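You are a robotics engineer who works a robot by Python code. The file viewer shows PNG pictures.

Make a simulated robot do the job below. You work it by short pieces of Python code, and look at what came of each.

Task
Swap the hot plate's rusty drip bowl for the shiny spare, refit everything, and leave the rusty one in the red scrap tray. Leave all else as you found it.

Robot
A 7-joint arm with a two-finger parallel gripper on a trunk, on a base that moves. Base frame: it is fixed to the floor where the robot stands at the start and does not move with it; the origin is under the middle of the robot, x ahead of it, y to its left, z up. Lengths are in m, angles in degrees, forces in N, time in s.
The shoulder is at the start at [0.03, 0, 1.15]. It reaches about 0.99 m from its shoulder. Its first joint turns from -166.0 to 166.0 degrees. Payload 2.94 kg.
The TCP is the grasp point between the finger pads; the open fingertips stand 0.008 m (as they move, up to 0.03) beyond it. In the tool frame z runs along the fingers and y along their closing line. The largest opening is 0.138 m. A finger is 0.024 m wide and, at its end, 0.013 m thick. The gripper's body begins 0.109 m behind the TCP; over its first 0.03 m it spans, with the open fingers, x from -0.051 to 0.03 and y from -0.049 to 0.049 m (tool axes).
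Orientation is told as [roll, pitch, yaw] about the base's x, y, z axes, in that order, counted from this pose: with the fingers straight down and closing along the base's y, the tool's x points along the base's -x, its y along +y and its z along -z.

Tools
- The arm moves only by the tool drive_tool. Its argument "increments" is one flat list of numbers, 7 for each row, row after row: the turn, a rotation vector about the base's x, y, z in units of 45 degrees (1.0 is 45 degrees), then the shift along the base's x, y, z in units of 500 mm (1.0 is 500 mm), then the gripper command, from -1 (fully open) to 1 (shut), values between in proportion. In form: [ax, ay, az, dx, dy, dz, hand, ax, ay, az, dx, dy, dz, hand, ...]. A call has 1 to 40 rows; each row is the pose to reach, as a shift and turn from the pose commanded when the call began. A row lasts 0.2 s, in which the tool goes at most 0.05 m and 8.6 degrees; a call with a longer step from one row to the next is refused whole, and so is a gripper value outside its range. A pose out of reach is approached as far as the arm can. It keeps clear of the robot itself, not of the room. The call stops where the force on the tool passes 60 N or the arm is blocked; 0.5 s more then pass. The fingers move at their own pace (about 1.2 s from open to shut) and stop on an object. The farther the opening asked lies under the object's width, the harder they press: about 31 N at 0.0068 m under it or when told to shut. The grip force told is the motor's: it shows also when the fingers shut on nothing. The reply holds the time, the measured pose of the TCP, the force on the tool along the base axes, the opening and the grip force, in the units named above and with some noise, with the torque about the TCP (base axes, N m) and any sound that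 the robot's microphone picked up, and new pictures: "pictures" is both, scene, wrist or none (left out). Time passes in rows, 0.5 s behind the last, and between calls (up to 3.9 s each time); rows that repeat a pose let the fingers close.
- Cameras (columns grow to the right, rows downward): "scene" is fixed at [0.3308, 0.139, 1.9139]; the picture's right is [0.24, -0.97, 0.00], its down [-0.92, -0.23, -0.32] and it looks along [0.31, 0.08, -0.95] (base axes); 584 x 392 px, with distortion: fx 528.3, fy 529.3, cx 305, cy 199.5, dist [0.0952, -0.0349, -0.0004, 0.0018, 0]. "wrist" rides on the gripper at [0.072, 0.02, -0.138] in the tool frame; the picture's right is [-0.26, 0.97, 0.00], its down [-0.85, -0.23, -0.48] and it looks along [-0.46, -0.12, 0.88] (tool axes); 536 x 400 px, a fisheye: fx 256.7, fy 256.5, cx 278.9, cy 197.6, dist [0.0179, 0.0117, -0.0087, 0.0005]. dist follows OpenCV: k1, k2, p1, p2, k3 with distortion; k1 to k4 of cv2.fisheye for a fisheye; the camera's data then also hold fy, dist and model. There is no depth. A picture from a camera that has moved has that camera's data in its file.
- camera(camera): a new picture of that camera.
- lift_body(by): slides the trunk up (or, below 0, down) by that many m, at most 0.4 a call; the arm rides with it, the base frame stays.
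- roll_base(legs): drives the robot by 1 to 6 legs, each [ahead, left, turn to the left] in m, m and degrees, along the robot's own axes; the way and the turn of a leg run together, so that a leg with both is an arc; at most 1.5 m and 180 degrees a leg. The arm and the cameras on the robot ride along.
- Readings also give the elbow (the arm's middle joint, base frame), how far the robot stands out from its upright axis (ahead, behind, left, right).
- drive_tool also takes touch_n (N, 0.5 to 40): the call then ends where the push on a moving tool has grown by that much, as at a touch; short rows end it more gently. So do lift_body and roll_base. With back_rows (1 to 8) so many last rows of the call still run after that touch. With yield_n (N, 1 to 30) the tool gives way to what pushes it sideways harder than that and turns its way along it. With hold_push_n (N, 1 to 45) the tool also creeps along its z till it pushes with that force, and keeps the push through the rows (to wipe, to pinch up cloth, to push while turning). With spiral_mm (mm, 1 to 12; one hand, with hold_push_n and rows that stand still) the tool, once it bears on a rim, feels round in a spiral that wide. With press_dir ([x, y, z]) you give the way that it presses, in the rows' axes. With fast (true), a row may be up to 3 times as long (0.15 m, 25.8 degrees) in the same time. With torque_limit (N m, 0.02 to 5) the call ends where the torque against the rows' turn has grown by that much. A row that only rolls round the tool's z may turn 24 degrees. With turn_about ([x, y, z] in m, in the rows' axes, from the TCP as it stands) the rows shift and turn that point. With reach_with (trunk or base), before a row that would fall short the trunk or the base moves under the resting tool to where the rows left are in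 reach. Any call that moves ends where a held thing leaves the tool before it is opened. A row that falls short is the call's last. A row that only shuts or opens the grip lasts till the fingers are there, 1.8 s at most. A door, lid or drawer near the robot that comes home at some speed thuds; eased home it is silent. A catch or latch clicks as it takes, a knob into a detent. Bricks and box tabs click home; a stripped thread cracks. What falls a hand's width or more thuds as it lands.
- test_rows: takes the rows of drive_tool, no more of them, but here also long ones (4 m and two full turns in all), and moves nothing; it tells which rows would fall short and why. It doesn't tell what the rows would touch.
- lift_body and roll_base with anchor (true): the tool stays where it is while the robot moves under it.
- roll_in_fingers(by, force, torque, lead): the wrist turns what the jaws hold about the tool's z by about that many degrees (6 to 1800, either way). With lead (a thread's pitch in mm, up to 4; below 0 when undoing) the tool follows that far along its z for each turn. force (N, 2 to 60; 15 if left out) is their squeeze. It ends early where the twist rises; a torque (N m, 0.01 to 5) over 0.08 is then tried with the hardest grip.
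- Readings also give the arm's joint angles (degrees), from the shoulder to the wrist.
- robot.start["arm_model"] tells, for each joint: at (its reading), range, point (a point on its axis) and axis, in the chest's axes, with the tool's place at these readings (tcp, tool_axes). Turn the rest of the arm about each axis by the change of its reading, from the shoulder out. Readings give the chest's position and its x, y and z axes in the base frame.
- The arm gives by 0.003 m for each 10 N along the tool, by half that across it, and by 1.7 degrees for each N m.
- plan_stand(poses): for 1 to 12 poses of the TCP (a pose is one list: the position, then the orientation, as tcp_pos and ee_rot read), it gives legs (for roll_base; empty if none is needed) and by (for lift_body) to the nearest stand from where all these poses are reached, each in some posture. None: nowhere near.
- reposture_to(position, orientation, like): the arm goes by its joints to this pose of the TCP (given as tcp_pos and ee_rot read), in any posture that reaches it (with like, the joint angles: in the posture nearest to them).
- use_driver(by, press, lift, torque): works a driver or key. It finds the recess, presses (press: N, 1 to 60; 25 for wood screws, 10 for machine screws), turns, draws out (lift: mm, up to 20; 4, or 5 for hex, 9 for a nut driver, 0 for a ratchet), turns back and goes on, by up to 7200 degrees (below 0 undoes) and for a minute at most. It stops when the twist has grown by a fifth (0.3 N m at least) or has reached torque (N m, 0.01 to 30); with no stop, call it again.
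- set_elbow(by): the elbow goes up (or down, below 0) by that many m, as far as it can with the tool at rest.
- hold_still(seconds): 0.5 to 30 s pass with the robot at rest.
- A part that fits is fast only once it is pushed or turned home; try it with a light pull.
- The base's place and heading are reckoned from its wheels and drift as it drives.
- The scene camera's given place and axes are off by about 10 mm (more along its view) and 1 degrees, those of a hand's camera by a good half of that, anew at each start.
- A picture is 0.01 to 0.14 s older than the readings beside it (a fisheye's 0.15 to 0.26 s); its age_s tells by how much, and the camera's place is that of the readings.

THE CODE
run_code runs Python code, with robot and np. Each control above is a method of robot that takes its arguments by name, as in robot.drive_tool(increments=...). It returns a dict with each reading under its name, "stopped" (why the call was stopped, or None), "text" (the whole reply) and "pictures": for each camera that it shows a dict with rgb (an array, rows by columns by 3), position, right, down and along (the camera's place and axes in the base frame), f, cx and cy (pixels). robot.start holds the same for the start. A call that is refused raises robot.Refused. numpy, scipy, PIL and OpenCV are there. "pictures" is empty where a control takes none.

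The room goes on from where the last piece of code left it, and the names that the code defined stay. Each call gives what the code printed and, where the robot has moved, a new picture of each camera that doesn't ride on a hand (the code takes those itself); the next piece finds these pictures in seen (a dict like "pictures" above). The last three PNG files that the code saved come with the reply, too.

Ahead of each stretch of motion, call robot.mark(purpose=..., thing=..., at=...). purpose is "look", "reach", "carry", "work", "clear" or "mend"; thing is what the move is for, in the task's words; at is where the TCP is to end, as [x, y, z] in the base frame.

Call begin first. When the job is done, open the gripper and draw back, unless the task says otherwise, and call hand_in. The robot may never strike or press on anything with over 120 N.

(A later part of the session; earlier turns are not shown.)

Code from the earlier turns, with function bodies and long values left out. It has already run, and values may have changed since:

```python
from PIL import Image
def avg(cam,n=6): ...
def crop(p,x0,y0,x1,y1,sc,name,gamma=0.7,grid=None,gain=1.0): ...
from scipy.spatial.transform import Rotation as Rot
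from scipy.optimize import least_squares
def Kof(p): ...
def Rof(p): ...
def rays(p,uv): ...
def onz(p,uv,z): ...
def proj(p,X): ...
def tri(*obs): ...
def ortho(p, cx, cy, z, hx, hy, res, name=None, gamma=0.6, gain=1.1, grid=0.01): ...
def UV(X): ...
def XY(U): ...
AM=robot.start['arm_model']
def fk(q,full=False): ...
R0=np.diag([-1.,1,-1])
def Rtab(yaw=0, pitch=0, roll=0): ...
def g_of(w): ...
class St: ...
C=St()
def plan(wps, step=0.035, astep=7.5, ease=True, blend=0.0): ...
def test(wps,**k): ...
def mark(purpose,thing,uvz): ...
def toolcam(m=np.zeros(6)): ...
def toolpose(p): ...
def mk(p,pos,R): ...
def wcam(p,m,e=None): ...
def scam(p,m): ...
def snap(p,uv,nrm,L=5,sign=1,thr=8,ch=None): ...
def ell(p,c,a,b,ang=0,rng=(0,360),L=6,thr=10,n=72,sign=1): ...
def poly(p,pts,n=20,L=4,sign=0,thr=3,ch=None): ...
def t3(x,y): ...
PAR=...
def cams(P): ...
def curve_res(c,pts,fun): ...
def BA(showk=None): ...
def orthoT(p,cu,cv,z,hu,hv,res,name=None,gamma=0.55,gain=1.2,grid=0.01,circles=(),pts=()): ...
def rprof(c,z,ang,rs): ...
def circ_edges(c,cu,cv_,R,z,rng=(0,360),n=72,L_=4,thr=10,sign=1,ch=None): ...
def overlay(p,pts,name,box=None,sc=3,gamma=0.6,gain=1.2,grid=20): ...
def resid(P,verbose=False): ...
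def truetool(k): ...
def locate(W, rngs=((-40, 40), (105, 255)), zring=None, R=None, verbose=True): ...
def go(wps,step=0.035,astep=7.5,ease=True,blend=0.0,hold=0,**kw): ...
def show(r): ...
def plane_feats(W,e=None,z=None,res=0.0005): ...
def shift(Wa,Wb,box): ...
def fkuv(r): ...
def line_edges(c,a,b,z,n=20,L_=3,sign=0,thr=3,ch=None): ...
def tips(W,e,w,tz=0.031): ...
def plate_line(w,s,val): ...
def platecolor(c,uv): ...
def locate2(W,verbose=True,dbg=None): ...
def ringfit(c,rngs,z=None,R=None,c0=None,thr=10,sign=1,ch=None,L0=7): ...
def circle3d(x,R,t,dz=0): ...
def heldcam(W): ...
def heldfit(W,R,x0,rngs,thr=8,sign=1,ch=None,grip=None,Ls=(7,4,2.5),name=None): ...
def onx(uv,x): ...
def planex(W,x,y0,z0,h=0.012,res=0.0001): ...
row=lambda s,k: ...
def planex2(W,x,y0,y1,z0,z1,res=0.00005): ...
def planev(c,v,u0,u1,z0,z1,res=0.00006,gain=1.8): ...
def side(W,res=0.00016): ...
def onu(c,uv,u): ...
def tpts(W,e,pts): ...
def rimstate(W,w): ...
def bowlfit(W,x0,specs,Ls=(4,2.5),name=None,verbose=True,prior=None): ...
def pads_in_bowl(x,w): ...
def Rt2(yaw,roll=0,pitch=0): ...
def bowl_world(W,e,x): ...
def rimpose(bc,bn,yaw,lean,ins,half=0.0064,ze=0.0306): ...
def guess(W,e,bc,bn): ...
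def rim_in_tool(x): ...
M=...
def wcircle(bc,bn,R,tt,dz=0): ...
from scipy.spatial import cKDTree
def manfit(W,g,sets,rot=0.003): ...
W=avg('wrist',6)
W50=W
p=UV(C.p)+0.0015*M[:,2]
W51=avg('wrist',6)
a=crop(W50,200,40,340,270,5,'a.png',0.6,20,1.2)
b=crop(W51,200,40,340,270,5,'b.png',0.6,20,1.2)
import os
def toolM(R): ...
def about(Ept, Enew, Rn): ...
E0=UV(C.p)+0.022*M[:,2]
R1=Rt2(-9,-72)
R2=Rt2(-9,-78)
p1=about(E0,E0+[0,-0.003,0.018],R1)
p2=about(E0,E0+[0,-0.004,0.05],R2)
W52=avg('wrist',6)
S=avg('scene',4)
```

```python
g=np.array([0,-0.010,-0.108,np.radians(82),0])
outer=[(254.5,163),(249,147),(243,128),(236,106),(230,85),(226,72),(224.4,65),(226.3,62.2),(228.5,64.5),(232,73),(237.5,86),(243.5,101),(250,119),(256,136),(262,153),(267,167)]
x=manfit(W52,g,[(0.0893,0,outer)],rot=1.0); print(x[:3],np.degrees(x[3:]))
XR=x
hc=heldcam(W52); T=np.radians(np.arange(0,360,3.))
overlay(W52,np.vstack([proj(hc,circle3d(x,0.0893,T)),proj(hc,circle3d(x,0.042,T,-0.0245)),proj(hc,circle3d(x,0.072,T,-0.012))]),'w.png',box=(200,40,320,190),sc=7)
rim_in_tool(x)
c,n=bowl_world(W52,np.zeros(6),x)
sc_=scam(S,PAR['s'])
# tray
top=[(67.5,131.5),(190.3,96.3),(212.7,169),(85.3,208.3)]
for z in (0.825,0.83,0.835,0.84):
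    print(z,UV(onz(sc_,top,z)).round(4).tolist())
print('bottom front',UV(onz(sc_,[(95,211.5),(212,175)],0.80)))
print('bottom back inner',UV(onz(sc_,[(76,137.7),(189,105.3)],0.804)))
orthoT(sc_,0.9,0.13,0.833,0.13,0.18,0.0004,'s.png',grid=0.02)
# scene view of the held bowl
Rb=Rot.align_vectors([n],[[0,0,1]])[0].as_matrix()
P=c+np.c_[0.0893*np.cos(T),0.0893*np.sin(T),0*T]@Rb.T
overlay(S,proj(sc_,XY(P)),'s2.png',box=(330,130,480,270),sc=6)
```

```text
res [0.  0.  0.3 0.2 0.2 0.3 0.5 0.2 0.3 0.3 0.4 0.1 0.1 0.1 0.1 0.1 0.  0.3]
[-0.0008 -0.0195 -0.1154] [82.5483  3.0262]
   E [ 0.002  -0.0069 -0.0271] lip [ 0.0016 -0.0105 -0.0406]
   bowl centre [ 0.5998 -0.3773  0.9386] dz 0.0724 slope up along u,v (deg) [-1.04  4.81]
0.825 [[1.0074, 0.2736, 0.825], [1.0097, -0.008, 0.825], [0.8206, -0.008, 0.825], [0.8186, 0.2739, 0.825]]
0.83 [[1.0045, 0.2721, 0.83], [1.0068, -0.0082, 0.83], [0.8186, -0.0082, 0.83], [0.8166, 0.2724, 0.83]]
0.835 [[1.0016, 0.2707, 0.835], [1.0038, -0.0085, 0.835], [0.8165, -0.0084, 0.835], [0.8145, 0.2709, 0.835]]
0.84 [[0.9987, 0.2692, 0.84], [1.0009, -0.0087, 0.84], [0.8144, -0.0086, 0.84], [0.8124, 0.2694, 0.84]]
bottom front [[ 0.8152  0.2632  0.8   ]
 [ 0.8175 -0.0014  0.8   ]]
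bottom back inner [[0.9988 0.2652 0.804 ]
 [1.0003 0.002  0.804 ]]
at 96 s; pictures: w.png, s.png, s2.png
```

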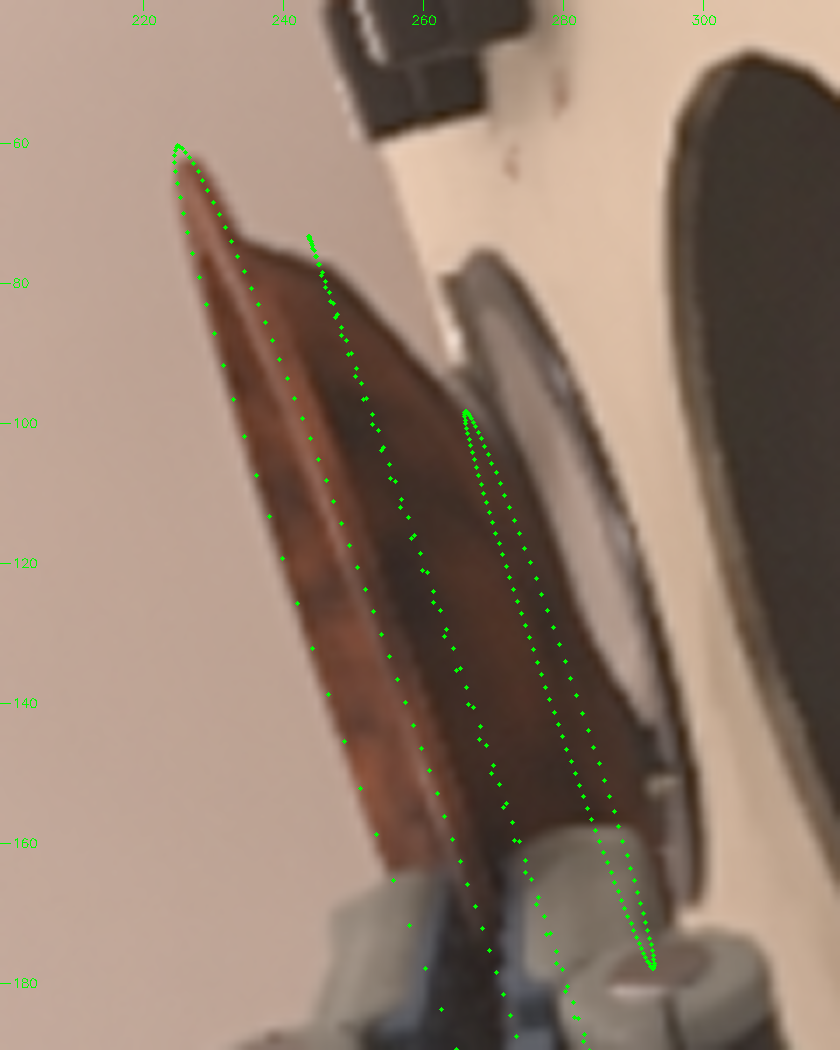

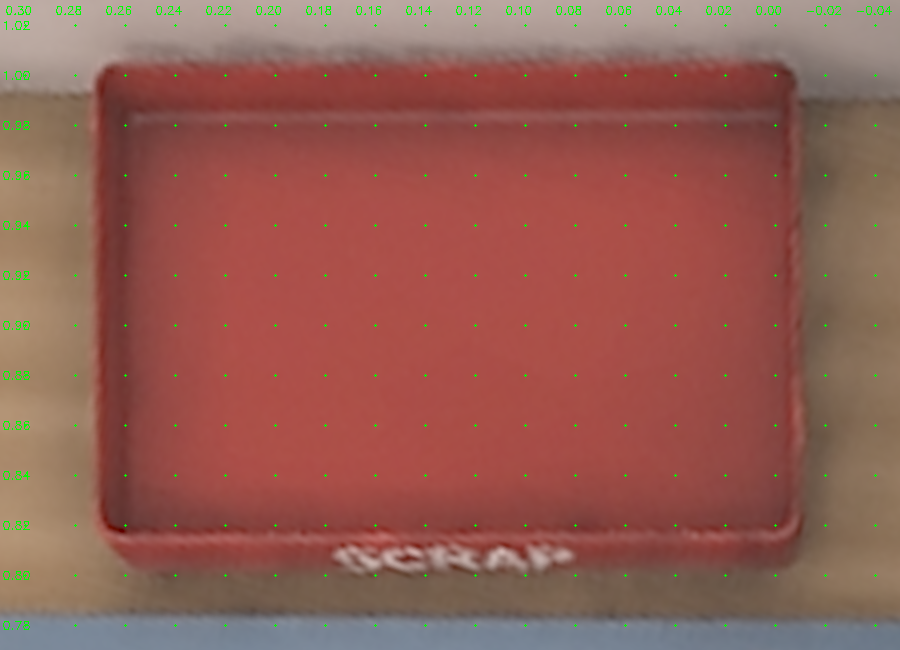

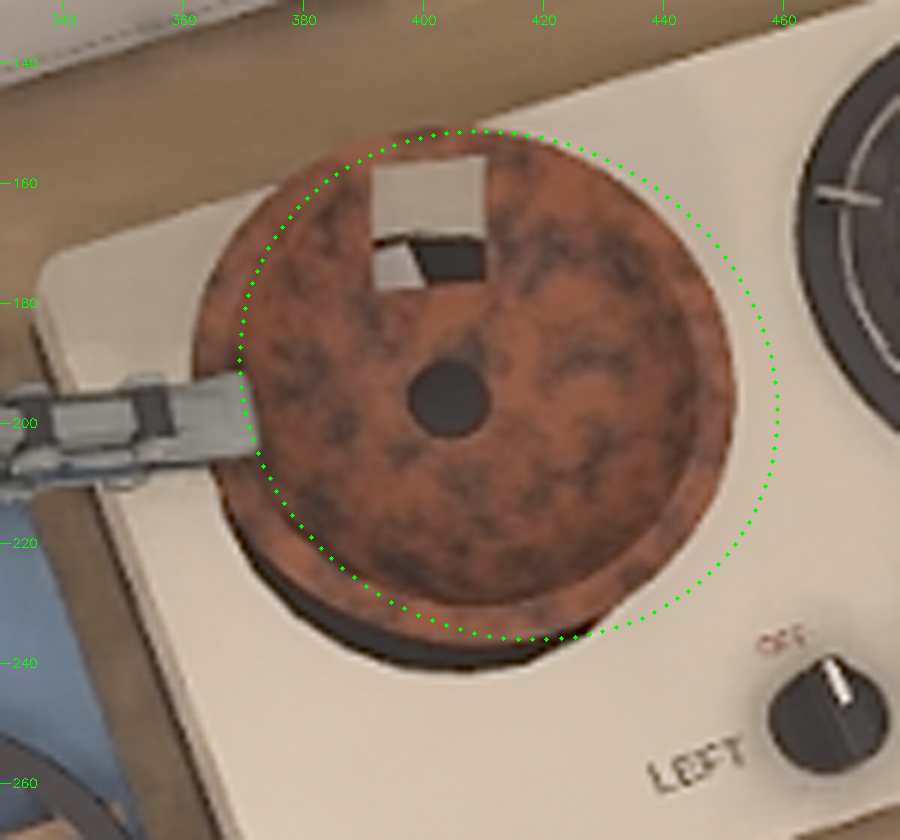

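```python
def bw(W,e,x):
    t,Rt=toolpose(W); Rt=Rot.from_rotvec(e[3:]).as_matrix()@Rt@R0
    return t+e[:3],Rt
def jointfit(W,S,g,wsets,ssets,e0=(0,0,-0.004),se=0.002):
    hc=heldcam(W); sc_=scam(S,PAR['s']); T=np.radians(np.arange(0,360,0.1)); t,Rt=bw(W,np.zeros(6),g)
    def res(d):
        x=g+d[:5]; e=XY(np.array(e0)+d[5:]); o=[d[5:]/se*0.3]
        for R,dz,q in wsets: o.append(cKDTree(proj(hc,circle3d(x,R,T,dz))).query(np.array(q,float))[0])
        for R,dz,q in ssets: o.append(cKDTree(proj(sc_,t+e+circle3d(x,R,T,dz)@Rt.T)).query(np.array(q,float))[0])
        return np.concatenate(o)
    s=least_squares(res,np.full(8,0.0005),x_scale=0.001); print('res',s.fun.round(1)); return g+s.x[:5],np.array(e0)+s.x[5:]
sp=[(330+a/6-.5,130+b/6-.5) for a,b in [(192,350),(215,265),(270,192),(350,143),(440,127),(540,143),(630,195),(700,280),(736,390),(715,505),(650,590),(560,637),(470,647),(370,622),(280,565),(225,490)]]
XR,e=jointfit(W52,S,np.array([0,-0.015,-0.103,np.radians(82),0]),[(0.0893,0,outer)],[(0.0893,0,sp)])
print(XR[:3],np.degrees(XR[3:]),e); rim_in_tool(XR); c,n=bowl_world(W52,np.r_[XY(e),0,0,0],XR)
print(AM['range'])
def holdpose(cen,yaw,lean,x=None):
    x=XR if x is None else x
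    R=Rt2(yaw,-lean); Mh=UV(R.as_matrix().T).T
    return np.array(cen)-Mh@x[:3],R
for yw in (45,60,75,90):
    p,R=holdpose((0.908,0.12,0.845),yw,68); print(yw,p)
    test([(p+[-0.15,-0.1,0.1],Rt2(yw*0.7,-76),None),(p,R,None)],step=0.1,astep=20)
```

```text
res [-0.1  0.   1.6  0.2  0.1  0.2  0.2  0.4  0.2  0.3  0.7  0.2  0.2  0.   0.2  0.1  0.1  0.3  0.5  0.2  0.1  0.1  0.4  0.6  0.9  0.7  0.2  0.3  0.1  0.   0.4
  0.6  0.6  0.8  0.3]
[-0.0007 -0.0167 -0.0991] [82.3047  2.7489] [-0.0004  0.0001  0.007 ]
   E [ 0.0018 -0.0036 -0.0108] lip [ 0.0015 -0.0074 -0.0243]
   bowl centre [ 0.6021 -0.3609  0.9462] dz 0.08 slope up along u,v (deg) [-0.89  4.53]
[[-164.0, 164.0], [-84.0, 118.0], [-147.0, 147.0], [2.0, 147.0], [-164.0, 164.0], [-115.0, 115.0], [-172.0, 172.0]]
45 [0.8391 0.1899 0.8666]
7 every row is in reach
60 [0.8234 0.1697 0.8666]
7 every row is in reach
75 [0.8134 0.1461 0.8666]
7 every row is in reach
90 [0.8098 0.1207 0.8666]
7 every row is in reach
at 96 s; pictures: scene
```

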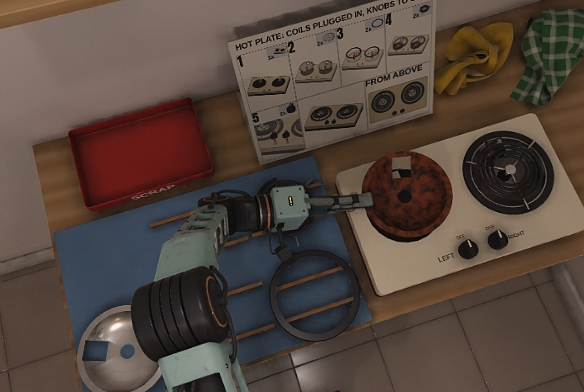

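```python
RNG=np.array(AM['range']); OFF=np.array([0.1062,0.0401,1.150])
q0=np.array(C.last['joint angles']); P,Rf,pts=fk(q0,True); print(P+OFF, (Rf-toolM(C.R)).round(3)); print((pts+OFF).round(3))
def ik(p,R,qs,w=0.0):
    Mt=toolM(R)
    def res(q):
        P,Rf=fk(q); return np.r_[(P+OFF-p)*100,Rot.from_matrix(Rf@Mt.T).as_rotvec()*30,w*(q-qs)]
    s=least_squares(res,np.clip(qs,RNG[:,0]+1,RNG[:,1]-1),bounds=(RNG[:,0],RNG[:,1])); return s.x,np.abs(s.fun[:6]).max()
rs=np.random.RandomState(0)
def iks(p,R,n=14):
    out=[]
    for i in range(n):
        q,er=ik(p,R,rs.uniform(RNG[:,0],RNG[:,1])*0.7 if i else q0,1e-4)
        if er<0.02:
            pts=fk(q,True)[2]+OFF; out.append((np.minimum(q-RNG[:,0],RNG[:,1]-q).min(),q,pts[3]))
    out.sort(key=lambda a:-a[0]); return out
SP=np.array([0.505,0.260,0.828]); Lc=np.array([0.6005,-0.3685,0.868]); up=np.array([0,0,1.])
np.set_printoptions(linewidth=200,suppress=True)
for yw in (70,100,130,160):
    for nm,cen,y in (('pick',SP,yw),('inst',Lc+[0,0,0.02],yw-71)):
        p,R,_=rimpose(cen,up,y,68,0.016); o=iks(p,R)
        print(nm,y,p.round(3),len(o))
        for m,q,el in o[:2]: print('    margin %.0f'%m,q.round(0),'elbow',el.round(2))
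```

```text
[ 0.6196 -0.2633  0.9439] [[-0.     0.003  0.003]
 [-0.003 -0.001 -0.001]
 [-0.004 -0.     0.001]]
[[ 0.136  0.04   1.01 ]
 [ 0.136  0.04   1.15 ]
 [ 0.231  0.046  1.201]
 [ 0.469  0.054  1.29 ]
 [ 0.551  0.037  1.208]
 [ 0.66  -0.     1.   ]
 [ 0.65  -0.068  0.986]]
pick 70 [0.411 0.294 0.838] 8
    margin 25 [-61.  66.  23. 122. -90.  89.  97.] elbow [0.29 0.34 1.27]
    margin 25 [-74.  62.  10. 122. -83.  76.  96.] elbow [0.22 0.36 1.29]
inst -1 [ 0.602 -0.268  0.898] 8
    margin 44 [ -1.  58. -10. 103. -82.  61.  67.] elbow [0.46 0.04 1.31]
    margin 35 [-38.  83. -61. 103. -12.  26.  24.] elbow [0.44 0.24 1.18]
pick 100 [0.406 0.243 0.838] 0
inst 29 [ 0.552 -0.281  0.898] 8
    margin 14 [  49.   58.   30.  133. -145.   87.   72.] elbow [ 0.36 -0.19  1.32]
    margin 14 [  21.   51.    2.  133. -139.   72.   91.] elbow [ 0.42 -0.07  1.35]
pick 130 [0.428 0.195 0.838] 0
inst 59 [ 0.514 -0.317  0.898] 9
    margin 9 [  88.   59.   32.  138.  -23.  -65. -122.] elbow [ 0.17 -0.28  1.31]
    margin 9 [  76.   54.   21.  138.  -23.  -69. -111.] elbow [ 0.22 -0.26  1.34]
pick 160 [0.471 0.166 0.838] 12
    margin 14 [ 44.  65.  17. 133.  85.  50.  73.] elbow [ 0.39 -0.19  1.27]
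    margin 14 [ 93. 104.  55. 133. 120. -21.  18.] elbow [ 0.14 -0.31  1.04]
inst 89 [ 0.5   -0.367  0.898] 10
    margin 33 [103.  61.  33. 114.  87.  40. 101.] elbow [ 0.08 -0.28  1.3 ]
    margin 33 [ 81.  54.   7. 114. -81. -60. -78.] elbow [ 0.19 -0.27  1.33]
at 96 s; pictures: none, as the robot has not moved
```

```python
XR=np.array([-0.0007,-0.0167,-0.1005,np.radians(82.3),np.radians(2.7)])
w1=holdpose((0.635,-0.10,0.955),12,78); w2=holdpose((0.75,0.10,0.935),36,75); w3=holdpose((0.900,0.108,0.885),42,70)
wps=[(*w1,None),(*w2,None),(*w3,None)]
pf,Rf=holdpose((0.912,0.108,0.836),42,69)
ps,Rs_,_=rimpose(SP,up,70.5,72,0.016)
test(wps+[(pf,Rf,None),(pf+[-0.05,0.05,0.05],None,None),(ps+[-0.03,0.01,0.06],Rs_,None),(ps,None,None)],step=0.1,astep=20)
mark('carry','rusty drip bowl',pf)
r=go(wps,step=0.032,blend=0.06,hold=2)
W53=avg('wrist',6); S=avg('scene',6)
crop(W53,0,0,536,400,2,'w.png',0.7,40,1.1)
crop(S,50,60,230,225,6,'s.png',0.6,10,1.2)
```

```text
14 every row is in reach
t 101.1 uvz [0.8331 0.1818 0.9019] rot [-70.2, 0.1, 73.6] F [-0.3 -0.4 -1.3] T [0.06 0.06 0.01] w 0.0048 gf 29.4
   q [-29.9, 73.1, 4.3, 62.9, -86.3, 71.4, 43.0] chest z 1.1507
   >> mean force: [0.69, 0.09, -0.53]
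   cmd [0.8335 0.1829 0.9037]
at 101 s; pictures: scene, w.png, s.png
```

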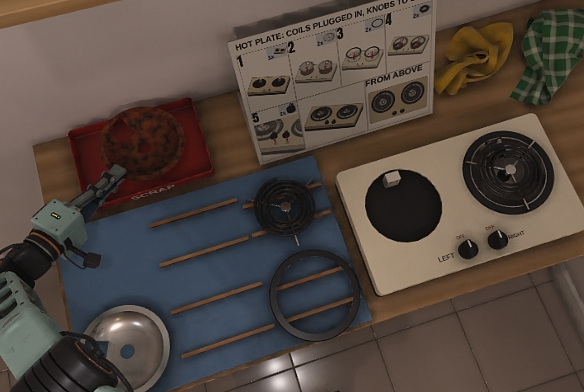

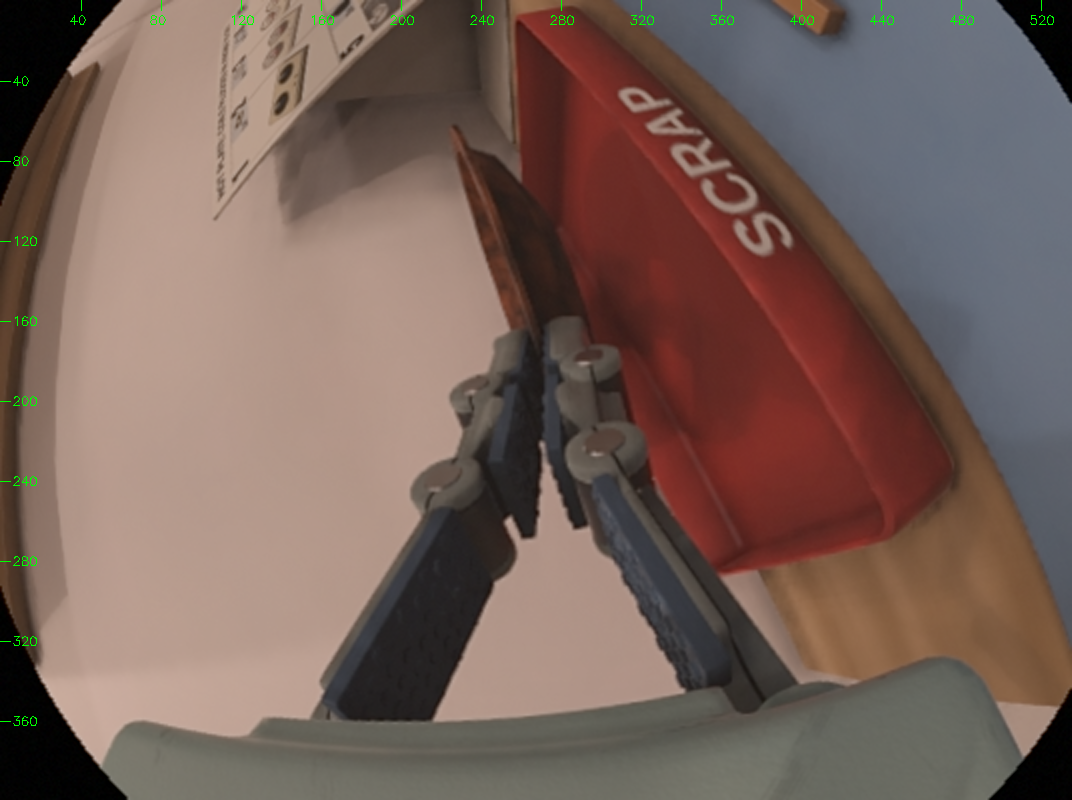

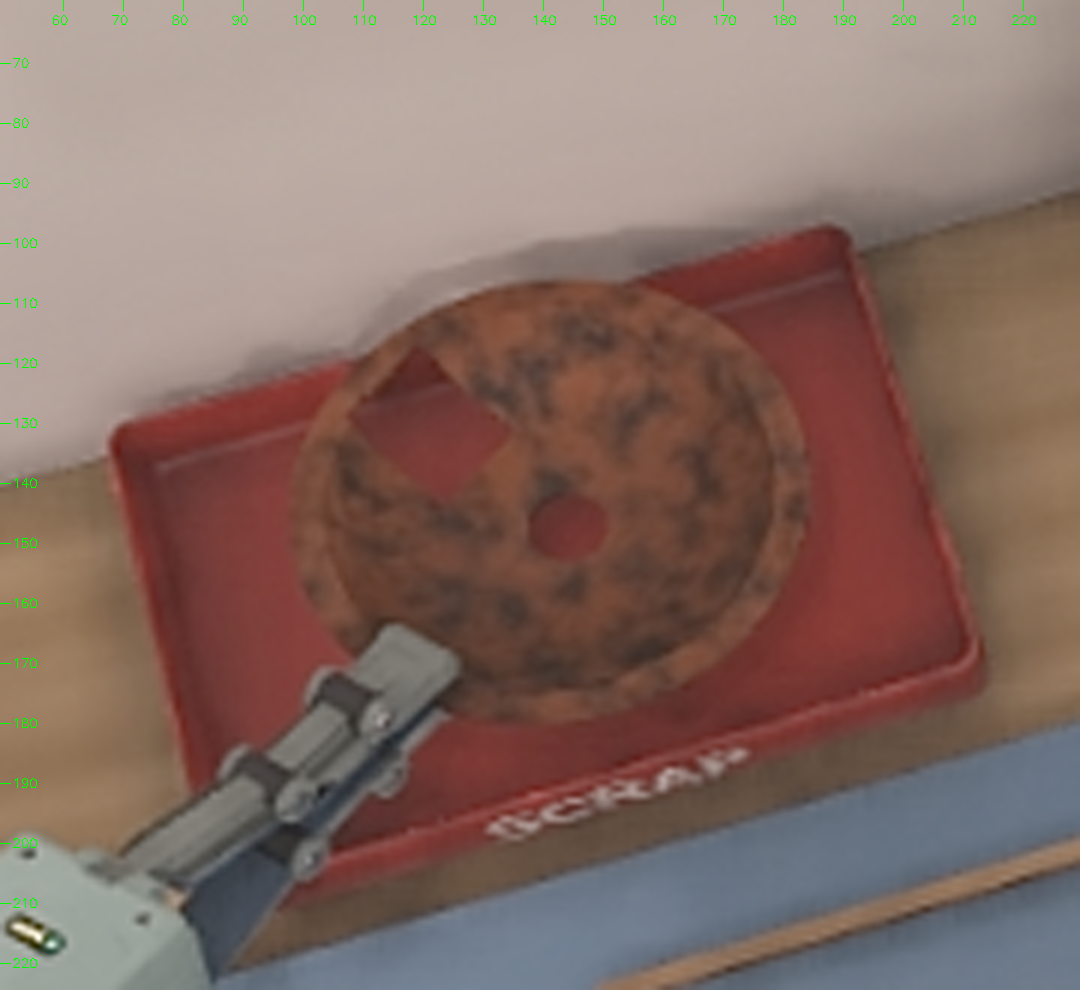

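```python
sc_=scam(S,PAR['s']); wc=wcam(W53,PAR['m'])
def seg(a,b,n=40): return np.linspace(a,b,n)
def traypts(u0=0.815,u1=1.003,v0=-0.008,v1=0.271,z=0.834):
    return np.vstack([seg([u0,v0,z],[u0-0.002,v1,z]),seg([u1,v0,z],[u1-0.002,v1,z]),seg([u0,v0,z],[u1,v0,z]),seg([u0,v1,z],[u1,v1,z]),seg([u0,v0,.8],[u0-.002,v1,.8]),seg([u1-.002,v0,.804],[u1-.004,v1,.804])])
hc=heldcam(W53)
overlay(W53,np.vstack([proj(wc,XY(traypts())),proj(hc,circle3d(XR,0.0893,T))]),'w.png',box=(200,0,500,310),sc=4)
t,Rt=bw(W53,np.zeros(6),XR)
overlay(S,np.vstack([proj(sc_,t+circle3d(XR,0.0893,T)@Rt.T),proj(sc_,t+circle3d(XR,0.014,T[::6],-0.0245)@Rt.T)]),'s.png',box=(50,60,230,225),sc=6)
bowl_world(W53,np.zeros(6),XR)
```

```text
bowl centre [0.899  0.1068 0.8834] dz 0.0172 slope up along u,v (deg) [-9.75  7.92]
at 101 s; pictures: w.png, s.png
```

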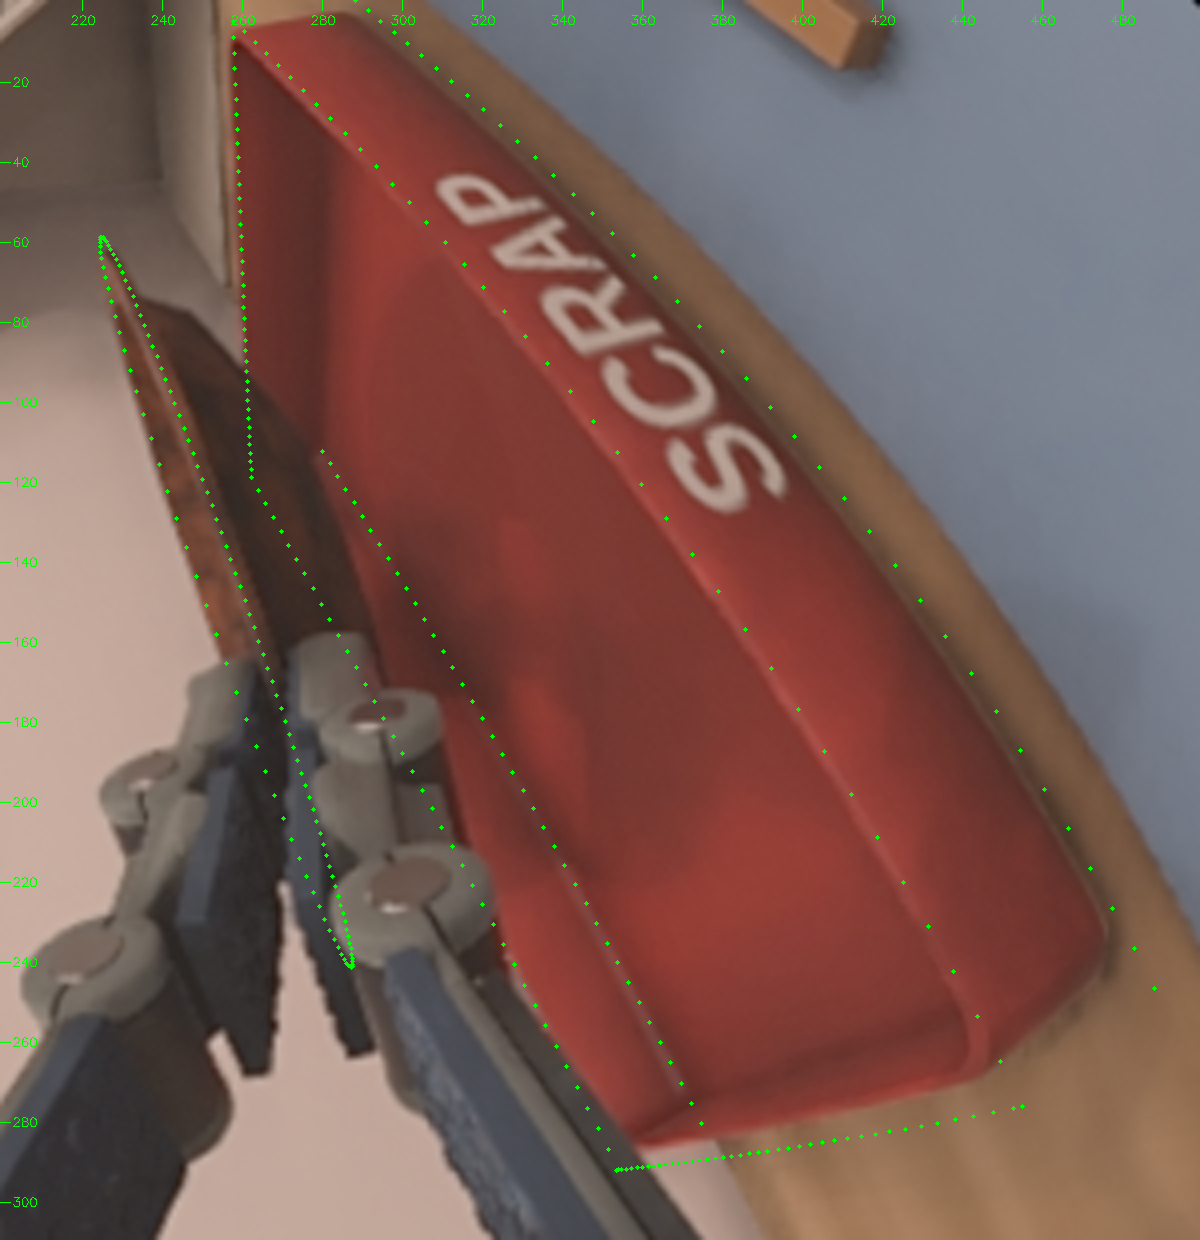

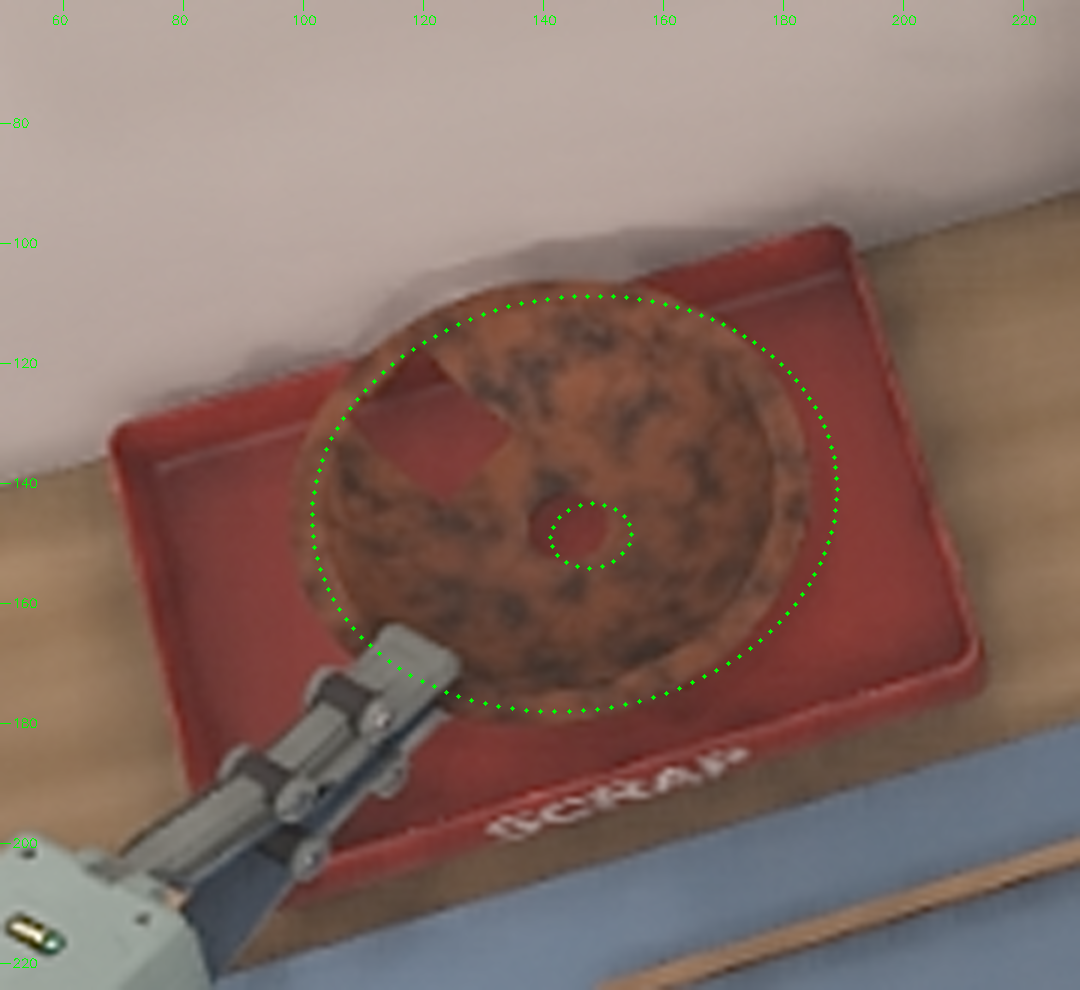

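```python
def wc3(x,R,t,dz=0): return XY(circle3d(x,R,t,dz))
def scenefit(S,g,sets,fix=None):
    c=scam(S,PAR['s']); TT=np.radians(np.arange(0,360,0.1)); fix=fix or {}
    def res(d):
        o=[np.array([d[k]/s for k,s in fix.items()]+[0])]
        for R,dz,q in sets: o.append(cKDTree(proj(c,wc3(g+d,R,TT,dz))).query(np.array(q,float))[0])
        return np.concatenate(o)
    s=least_squares(res,np.full(5,0.001),x_scale=[.001,.001,.001,.01,.01]); print(s.fun.round(1)); x=g+s.x; print(x[:3],np.degrees(x[3:])); return x
f=lambda L_:[(50+a/6-.5,60+b/6-.5) for a,b in L_]
rim=f([(288,515),(305,432),(360,357),(440,303),(520,281),(600,280),(690,302),(765,360),(807,440),(808,540),(770,615),(700,675),(620,711),(540,723),(470,717),(335,640),(302,585)])
hole=f([(529,527),(545,499),(570,492),(598,503),(609,525),(595,552),(568,561),(540,551)])
x=scenefit(S,np.array([0.9,0.11,0.884,np.radians(8),np.radians(9),]),[(0.0893,0,rim),(0.0135,-0.0245,hole)])
overlay(S,np.vstack([proj(sc_,wc3(x,0.0893,T)),proj(sc_,wc3(x,0.0776,T)),proj(sc_,wc3(x,0.0135,T[::6],-0.0245))]),'s.png',box=(85,95,200,195),sc=9)
crop(S,85,95,200,195,9,'s2.png',0.6,10,1.4)
crop(W53,200,40,320,190,7,'w.png',0.6,10,1.2)
print(UV(sc_['position']))
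```

```text
[0.  0.1 0.1 0.1 0.1 0.1 0.3 0.2 0.1 0.2 0.2 0.2 0.2 0.1 0.1 0.1 0.2 0.  0.1 0.4 0.3 0.1 0.2 0.2 0.1 0. ]
[0.9002 0.1138 0.8883] [5.6125 3.7919]
[ 0.3604 -0.0564  1.9328]
at 101 s; pictures: s.png, s2.png, w.png
```

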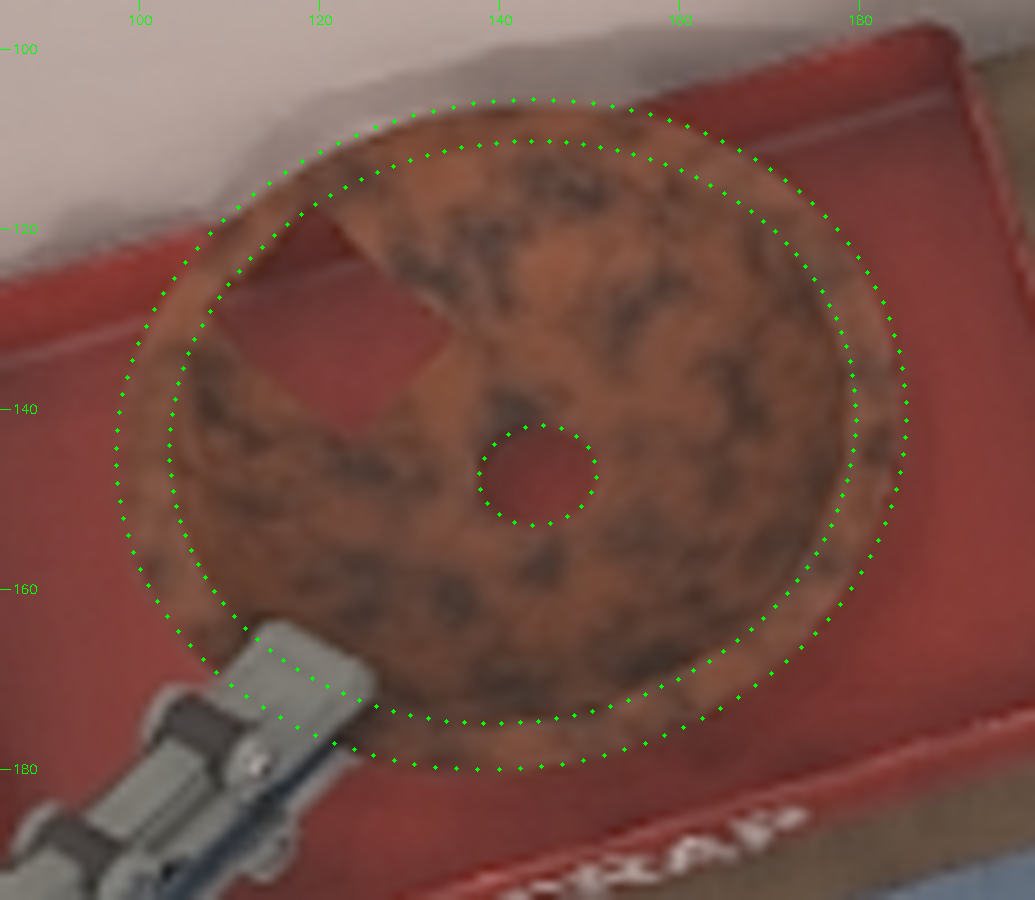

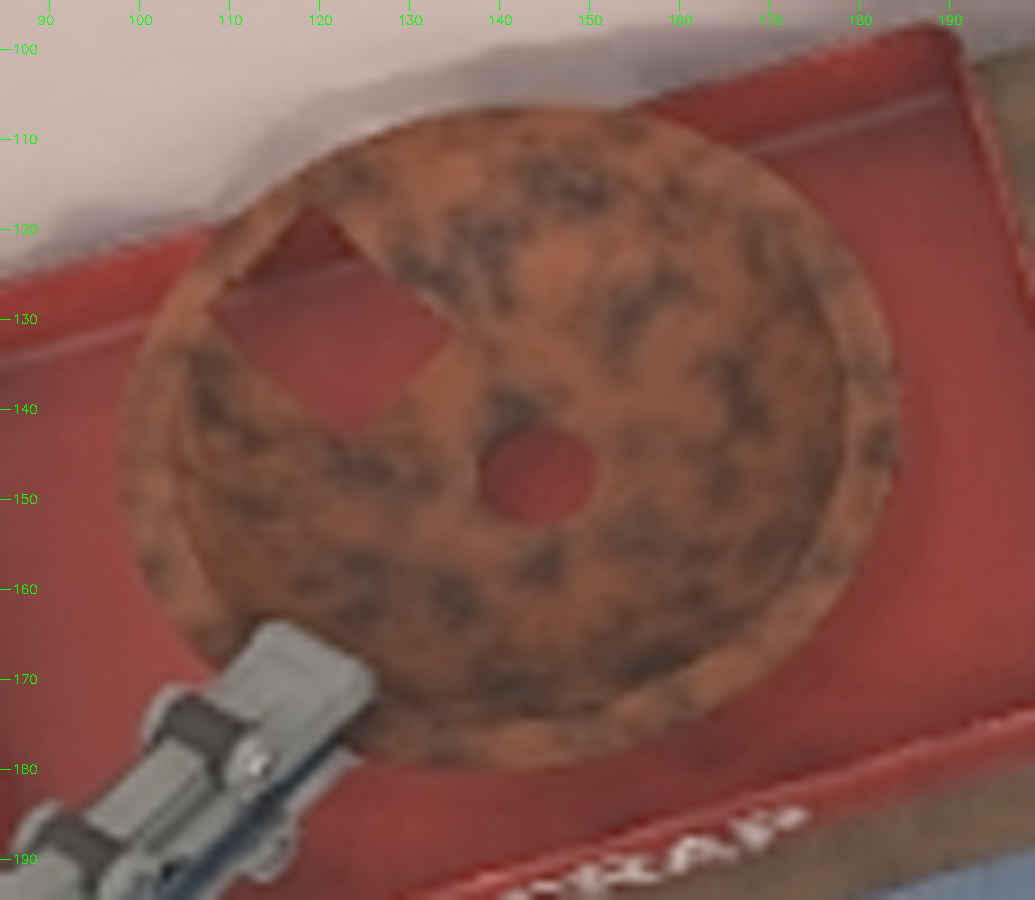

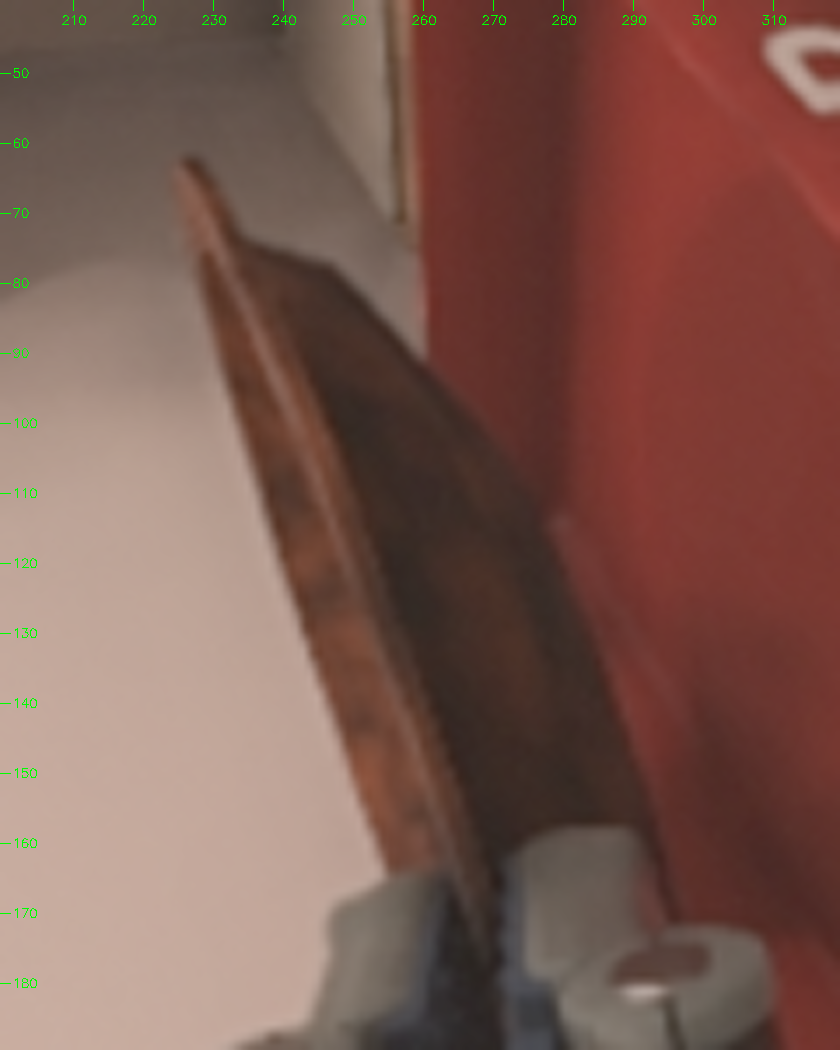

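```python
def onplane_a(W,px,a):
    hc=heldcam(W); d=rays(hc,np.array(px,float)); return hc['position']+d*((a-hc['position'][0])/d[:,0])[:,None]
print(heldcam(W53)['position'])
print('knuckles',onplane_a(W53,[(234,192),(295,178),(220,237),(302,219)],-0.015))
print('lower outline',onplane_a(W53,[(272,162),(290,157.5),(293,165),(310,178),(322,220),(345,270),(385,340)],-0.012))
print('upper outline',onplane_a(W53,[(263,164),(247,169),(225,198),(206,245),(180,290),(158,350)],-0.012))
crop(W53,140,140,420,380,4,'w.png',0.6,20,1.2)
```

```text
[-0.0677  0.0232  0.1312]
knuckles [[-0.015  -0.0159  0.0131]
 [-0.015   0.0168  0.0143]
 [-0.015  -0.0155  0.0519]
 [-0.015   0.0175  0.0517]]
lower outline [[-0.012   0.0028 -0.0256]
 [-0.012   0.0149 -0.0256]
 [-0.012   0.0162 -0.0113]
 [-0.012   0.0241  0.012 ]
 [-0.012   0.0246  0.0509]
 [-0.012   0.0278  0.0787]
 [-0.012   0.0326  0.1037]]
upper outline [[-0.012  -0.0034 -0.0262]
 [-0.012  -0.0143 -0.0247]
 [-0.012  -0.0226  0.0111]
 [-0.012  -0.0234  0.0512]
 [-0.012  -0.0278  0.0754]
 [-0.012  -0.028   0.0996]]
at 101 s; pictures: w.png
```

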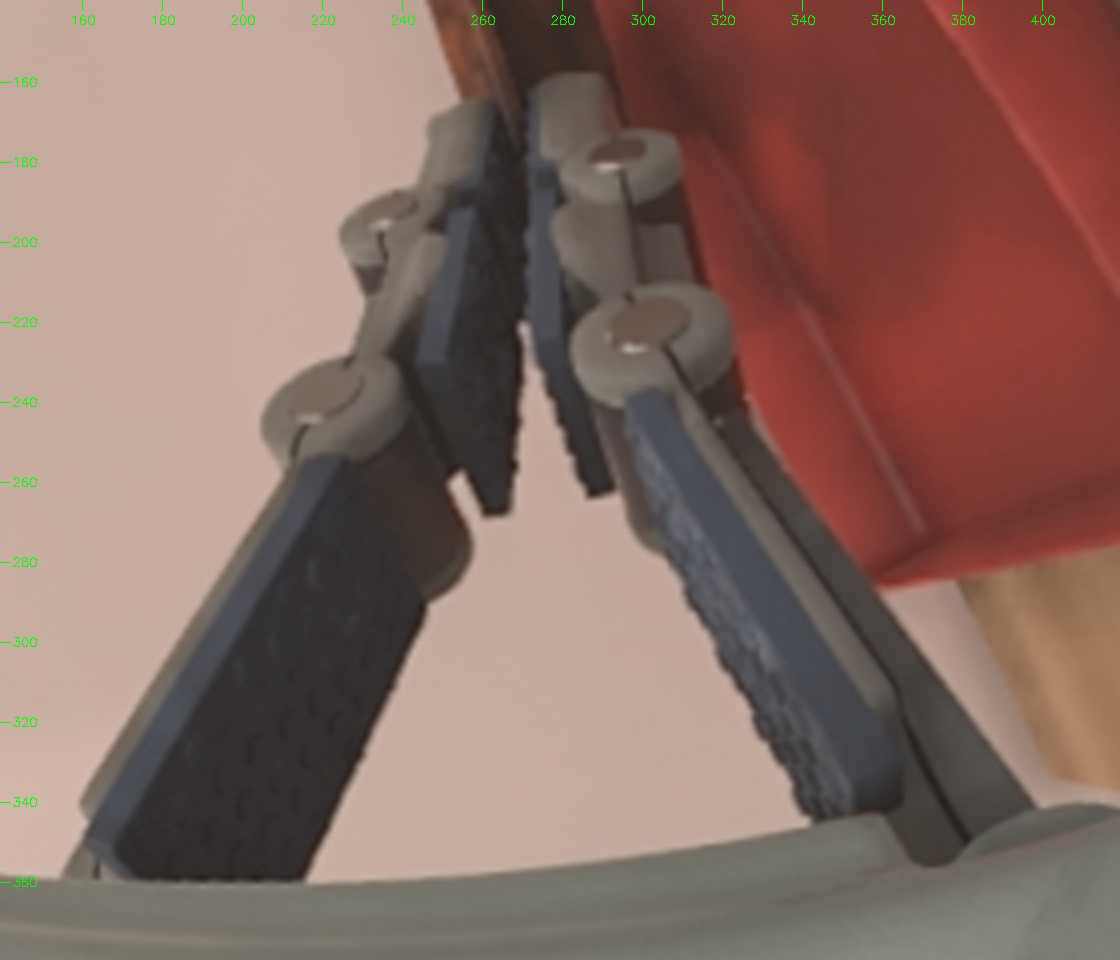

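```python
XR=np.array([-0.0007,-0.0205,-0.1005,np.radians(79.5),np.radians(2.0)])
bowl_world(W53,np.zeros(6),XR)
wa=holdpose((0.909,0.108,0.850),42,67.5); wb=holdpose((0.9112,0.108,0.8368),42,67)
print(wa[0],wb[0])
r=go([(*wa,None),(*wb,None)],step=0.008,hold=2,touch_n=4)
W54=avg('wrist',6); S=avg('scene',6)
crop(W54,140,0,460,320,3,'w.png',0.7,40,1.1)
crop(S,50,60,230,225,6,'s.png',0.6,10,1.2)
```

```text
bowl centre [0.8999 0.1059 0.8869] dz 0.0208 slope up along u,v (deg) [-7.45  6.07]
[0.8421 0.1833 0.8695] [0.8445 0.1832 0.8572]
t 103.8 uvz [0.8447 0.1813 0.8565] rot [-67.0, 0.1, 73.6] F [-0.3 -0.4 -0.5] T [ 0.02  0.06 -0.01] w 0.0048 gf 29.5
   q [-28.9, 79.3, 4.9, 55.6, -84.8, 68.9, 40.8] chest z 1.1507
   >> mean force: [-0.12, 0.11, -1.16]
   cmd [0.8445 0.1832 0.8572]
at 104 s; pictures: scene, w.png, s.png
```

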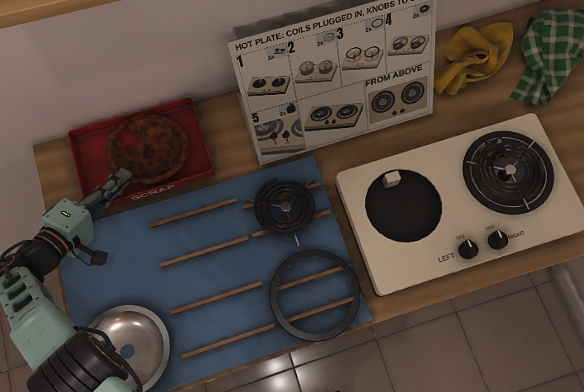

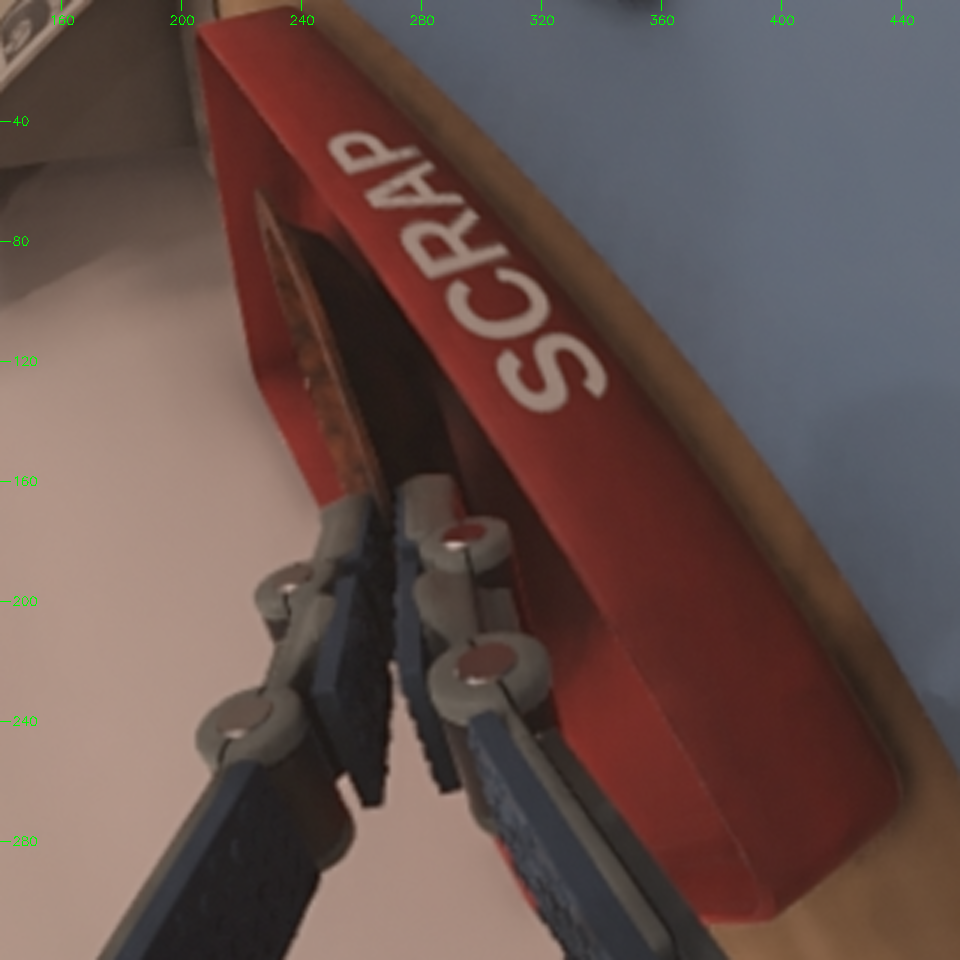

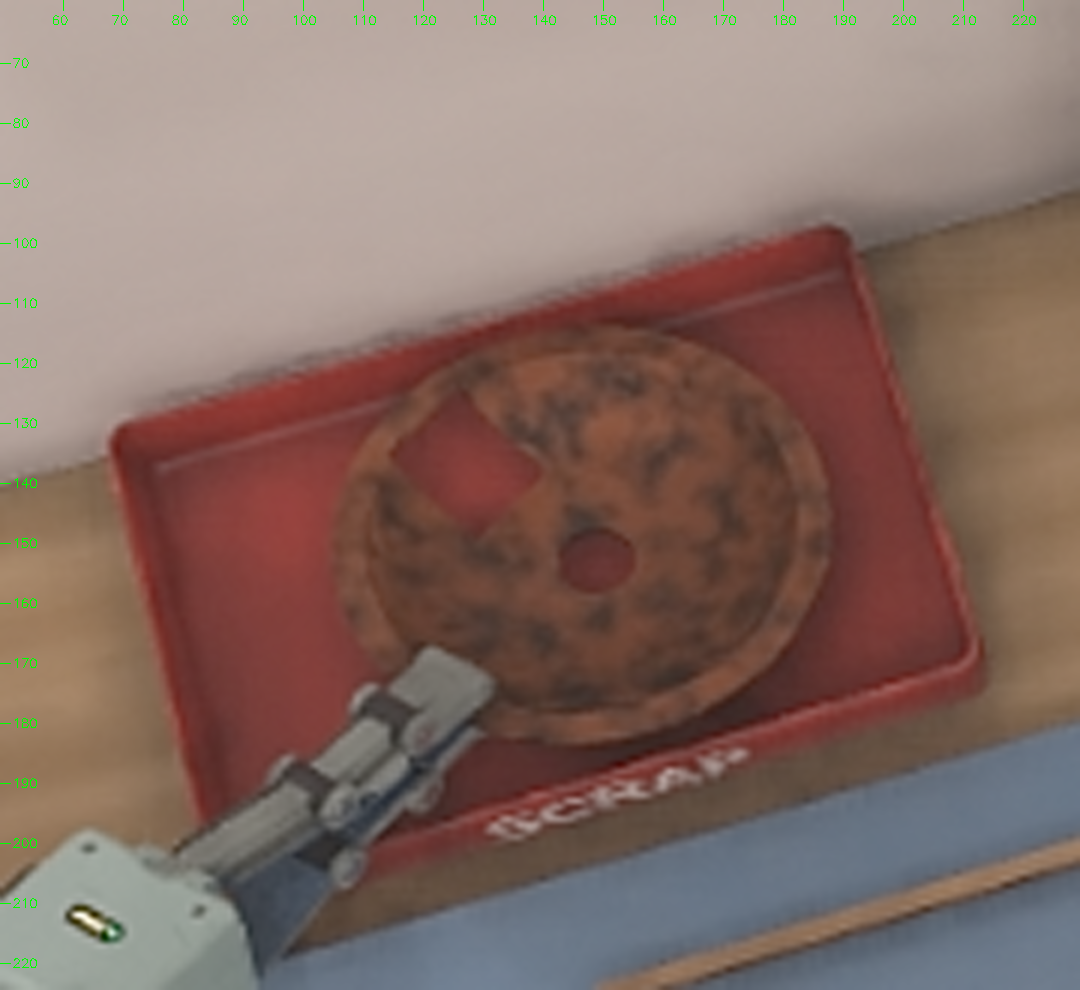

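```python
wc=wcam(W54,PAR['m'])
overlay(W54,proj(wc,XY(traypts())),'w0.png',box=(140,0,460,320),sc=3)
M=toolM(C.R); p0=UV(C.p)
mark('clear','rusty drip bowl',p0-0.05*M[:,2])
r=go([(p0+[0.001,0,0],None,g_of(0.0135))],hold=1)
r=go([(p0-0.028*M[:,2]+[0.001,0,0],None,None),(p0-0.05*M[:,2]+[0,0,0.008],None,None)],step=0.008,hold=1)
W55=avg('wrist',6); S=avg('scene',6)
crop(W55,140,0,460,320,3,'w.png',0.7,40,1.1)
crop(S,50,60,230,225,6,'s.png',0.6,10,1.2)
```

```text
t 104.4 uvz [0.8449 0.1828 0.8567] rot [-67.0, 0.1, 73.6] F [0.2 0.8 0.5] T [ 0.03  0.02 -0.02] w 0.014 gf 0.1
   q [-28.8, 79.4, 4.9, 55.3, -84.8, 68.9, 40.5] chest z 1.1507
   cmd [0.8455 0.1832 0.8572]
t 106.8 uvz [0.8127 0.2174 0.8844] rot [-67.0, 0.1, 73.6] F [-0.9 -0.1  0.3] T [0.   0.   0.01] w 0.014 gf 0.1
   q [-31.6, 74.6, 7.5, 61.2, -84.4, 73.1, 42.5] chest z 1.1513
   cmd [0.8137 0.2174 0.8847]
at 107 s; pictures: scene, w0.png, w.png, s.png
```

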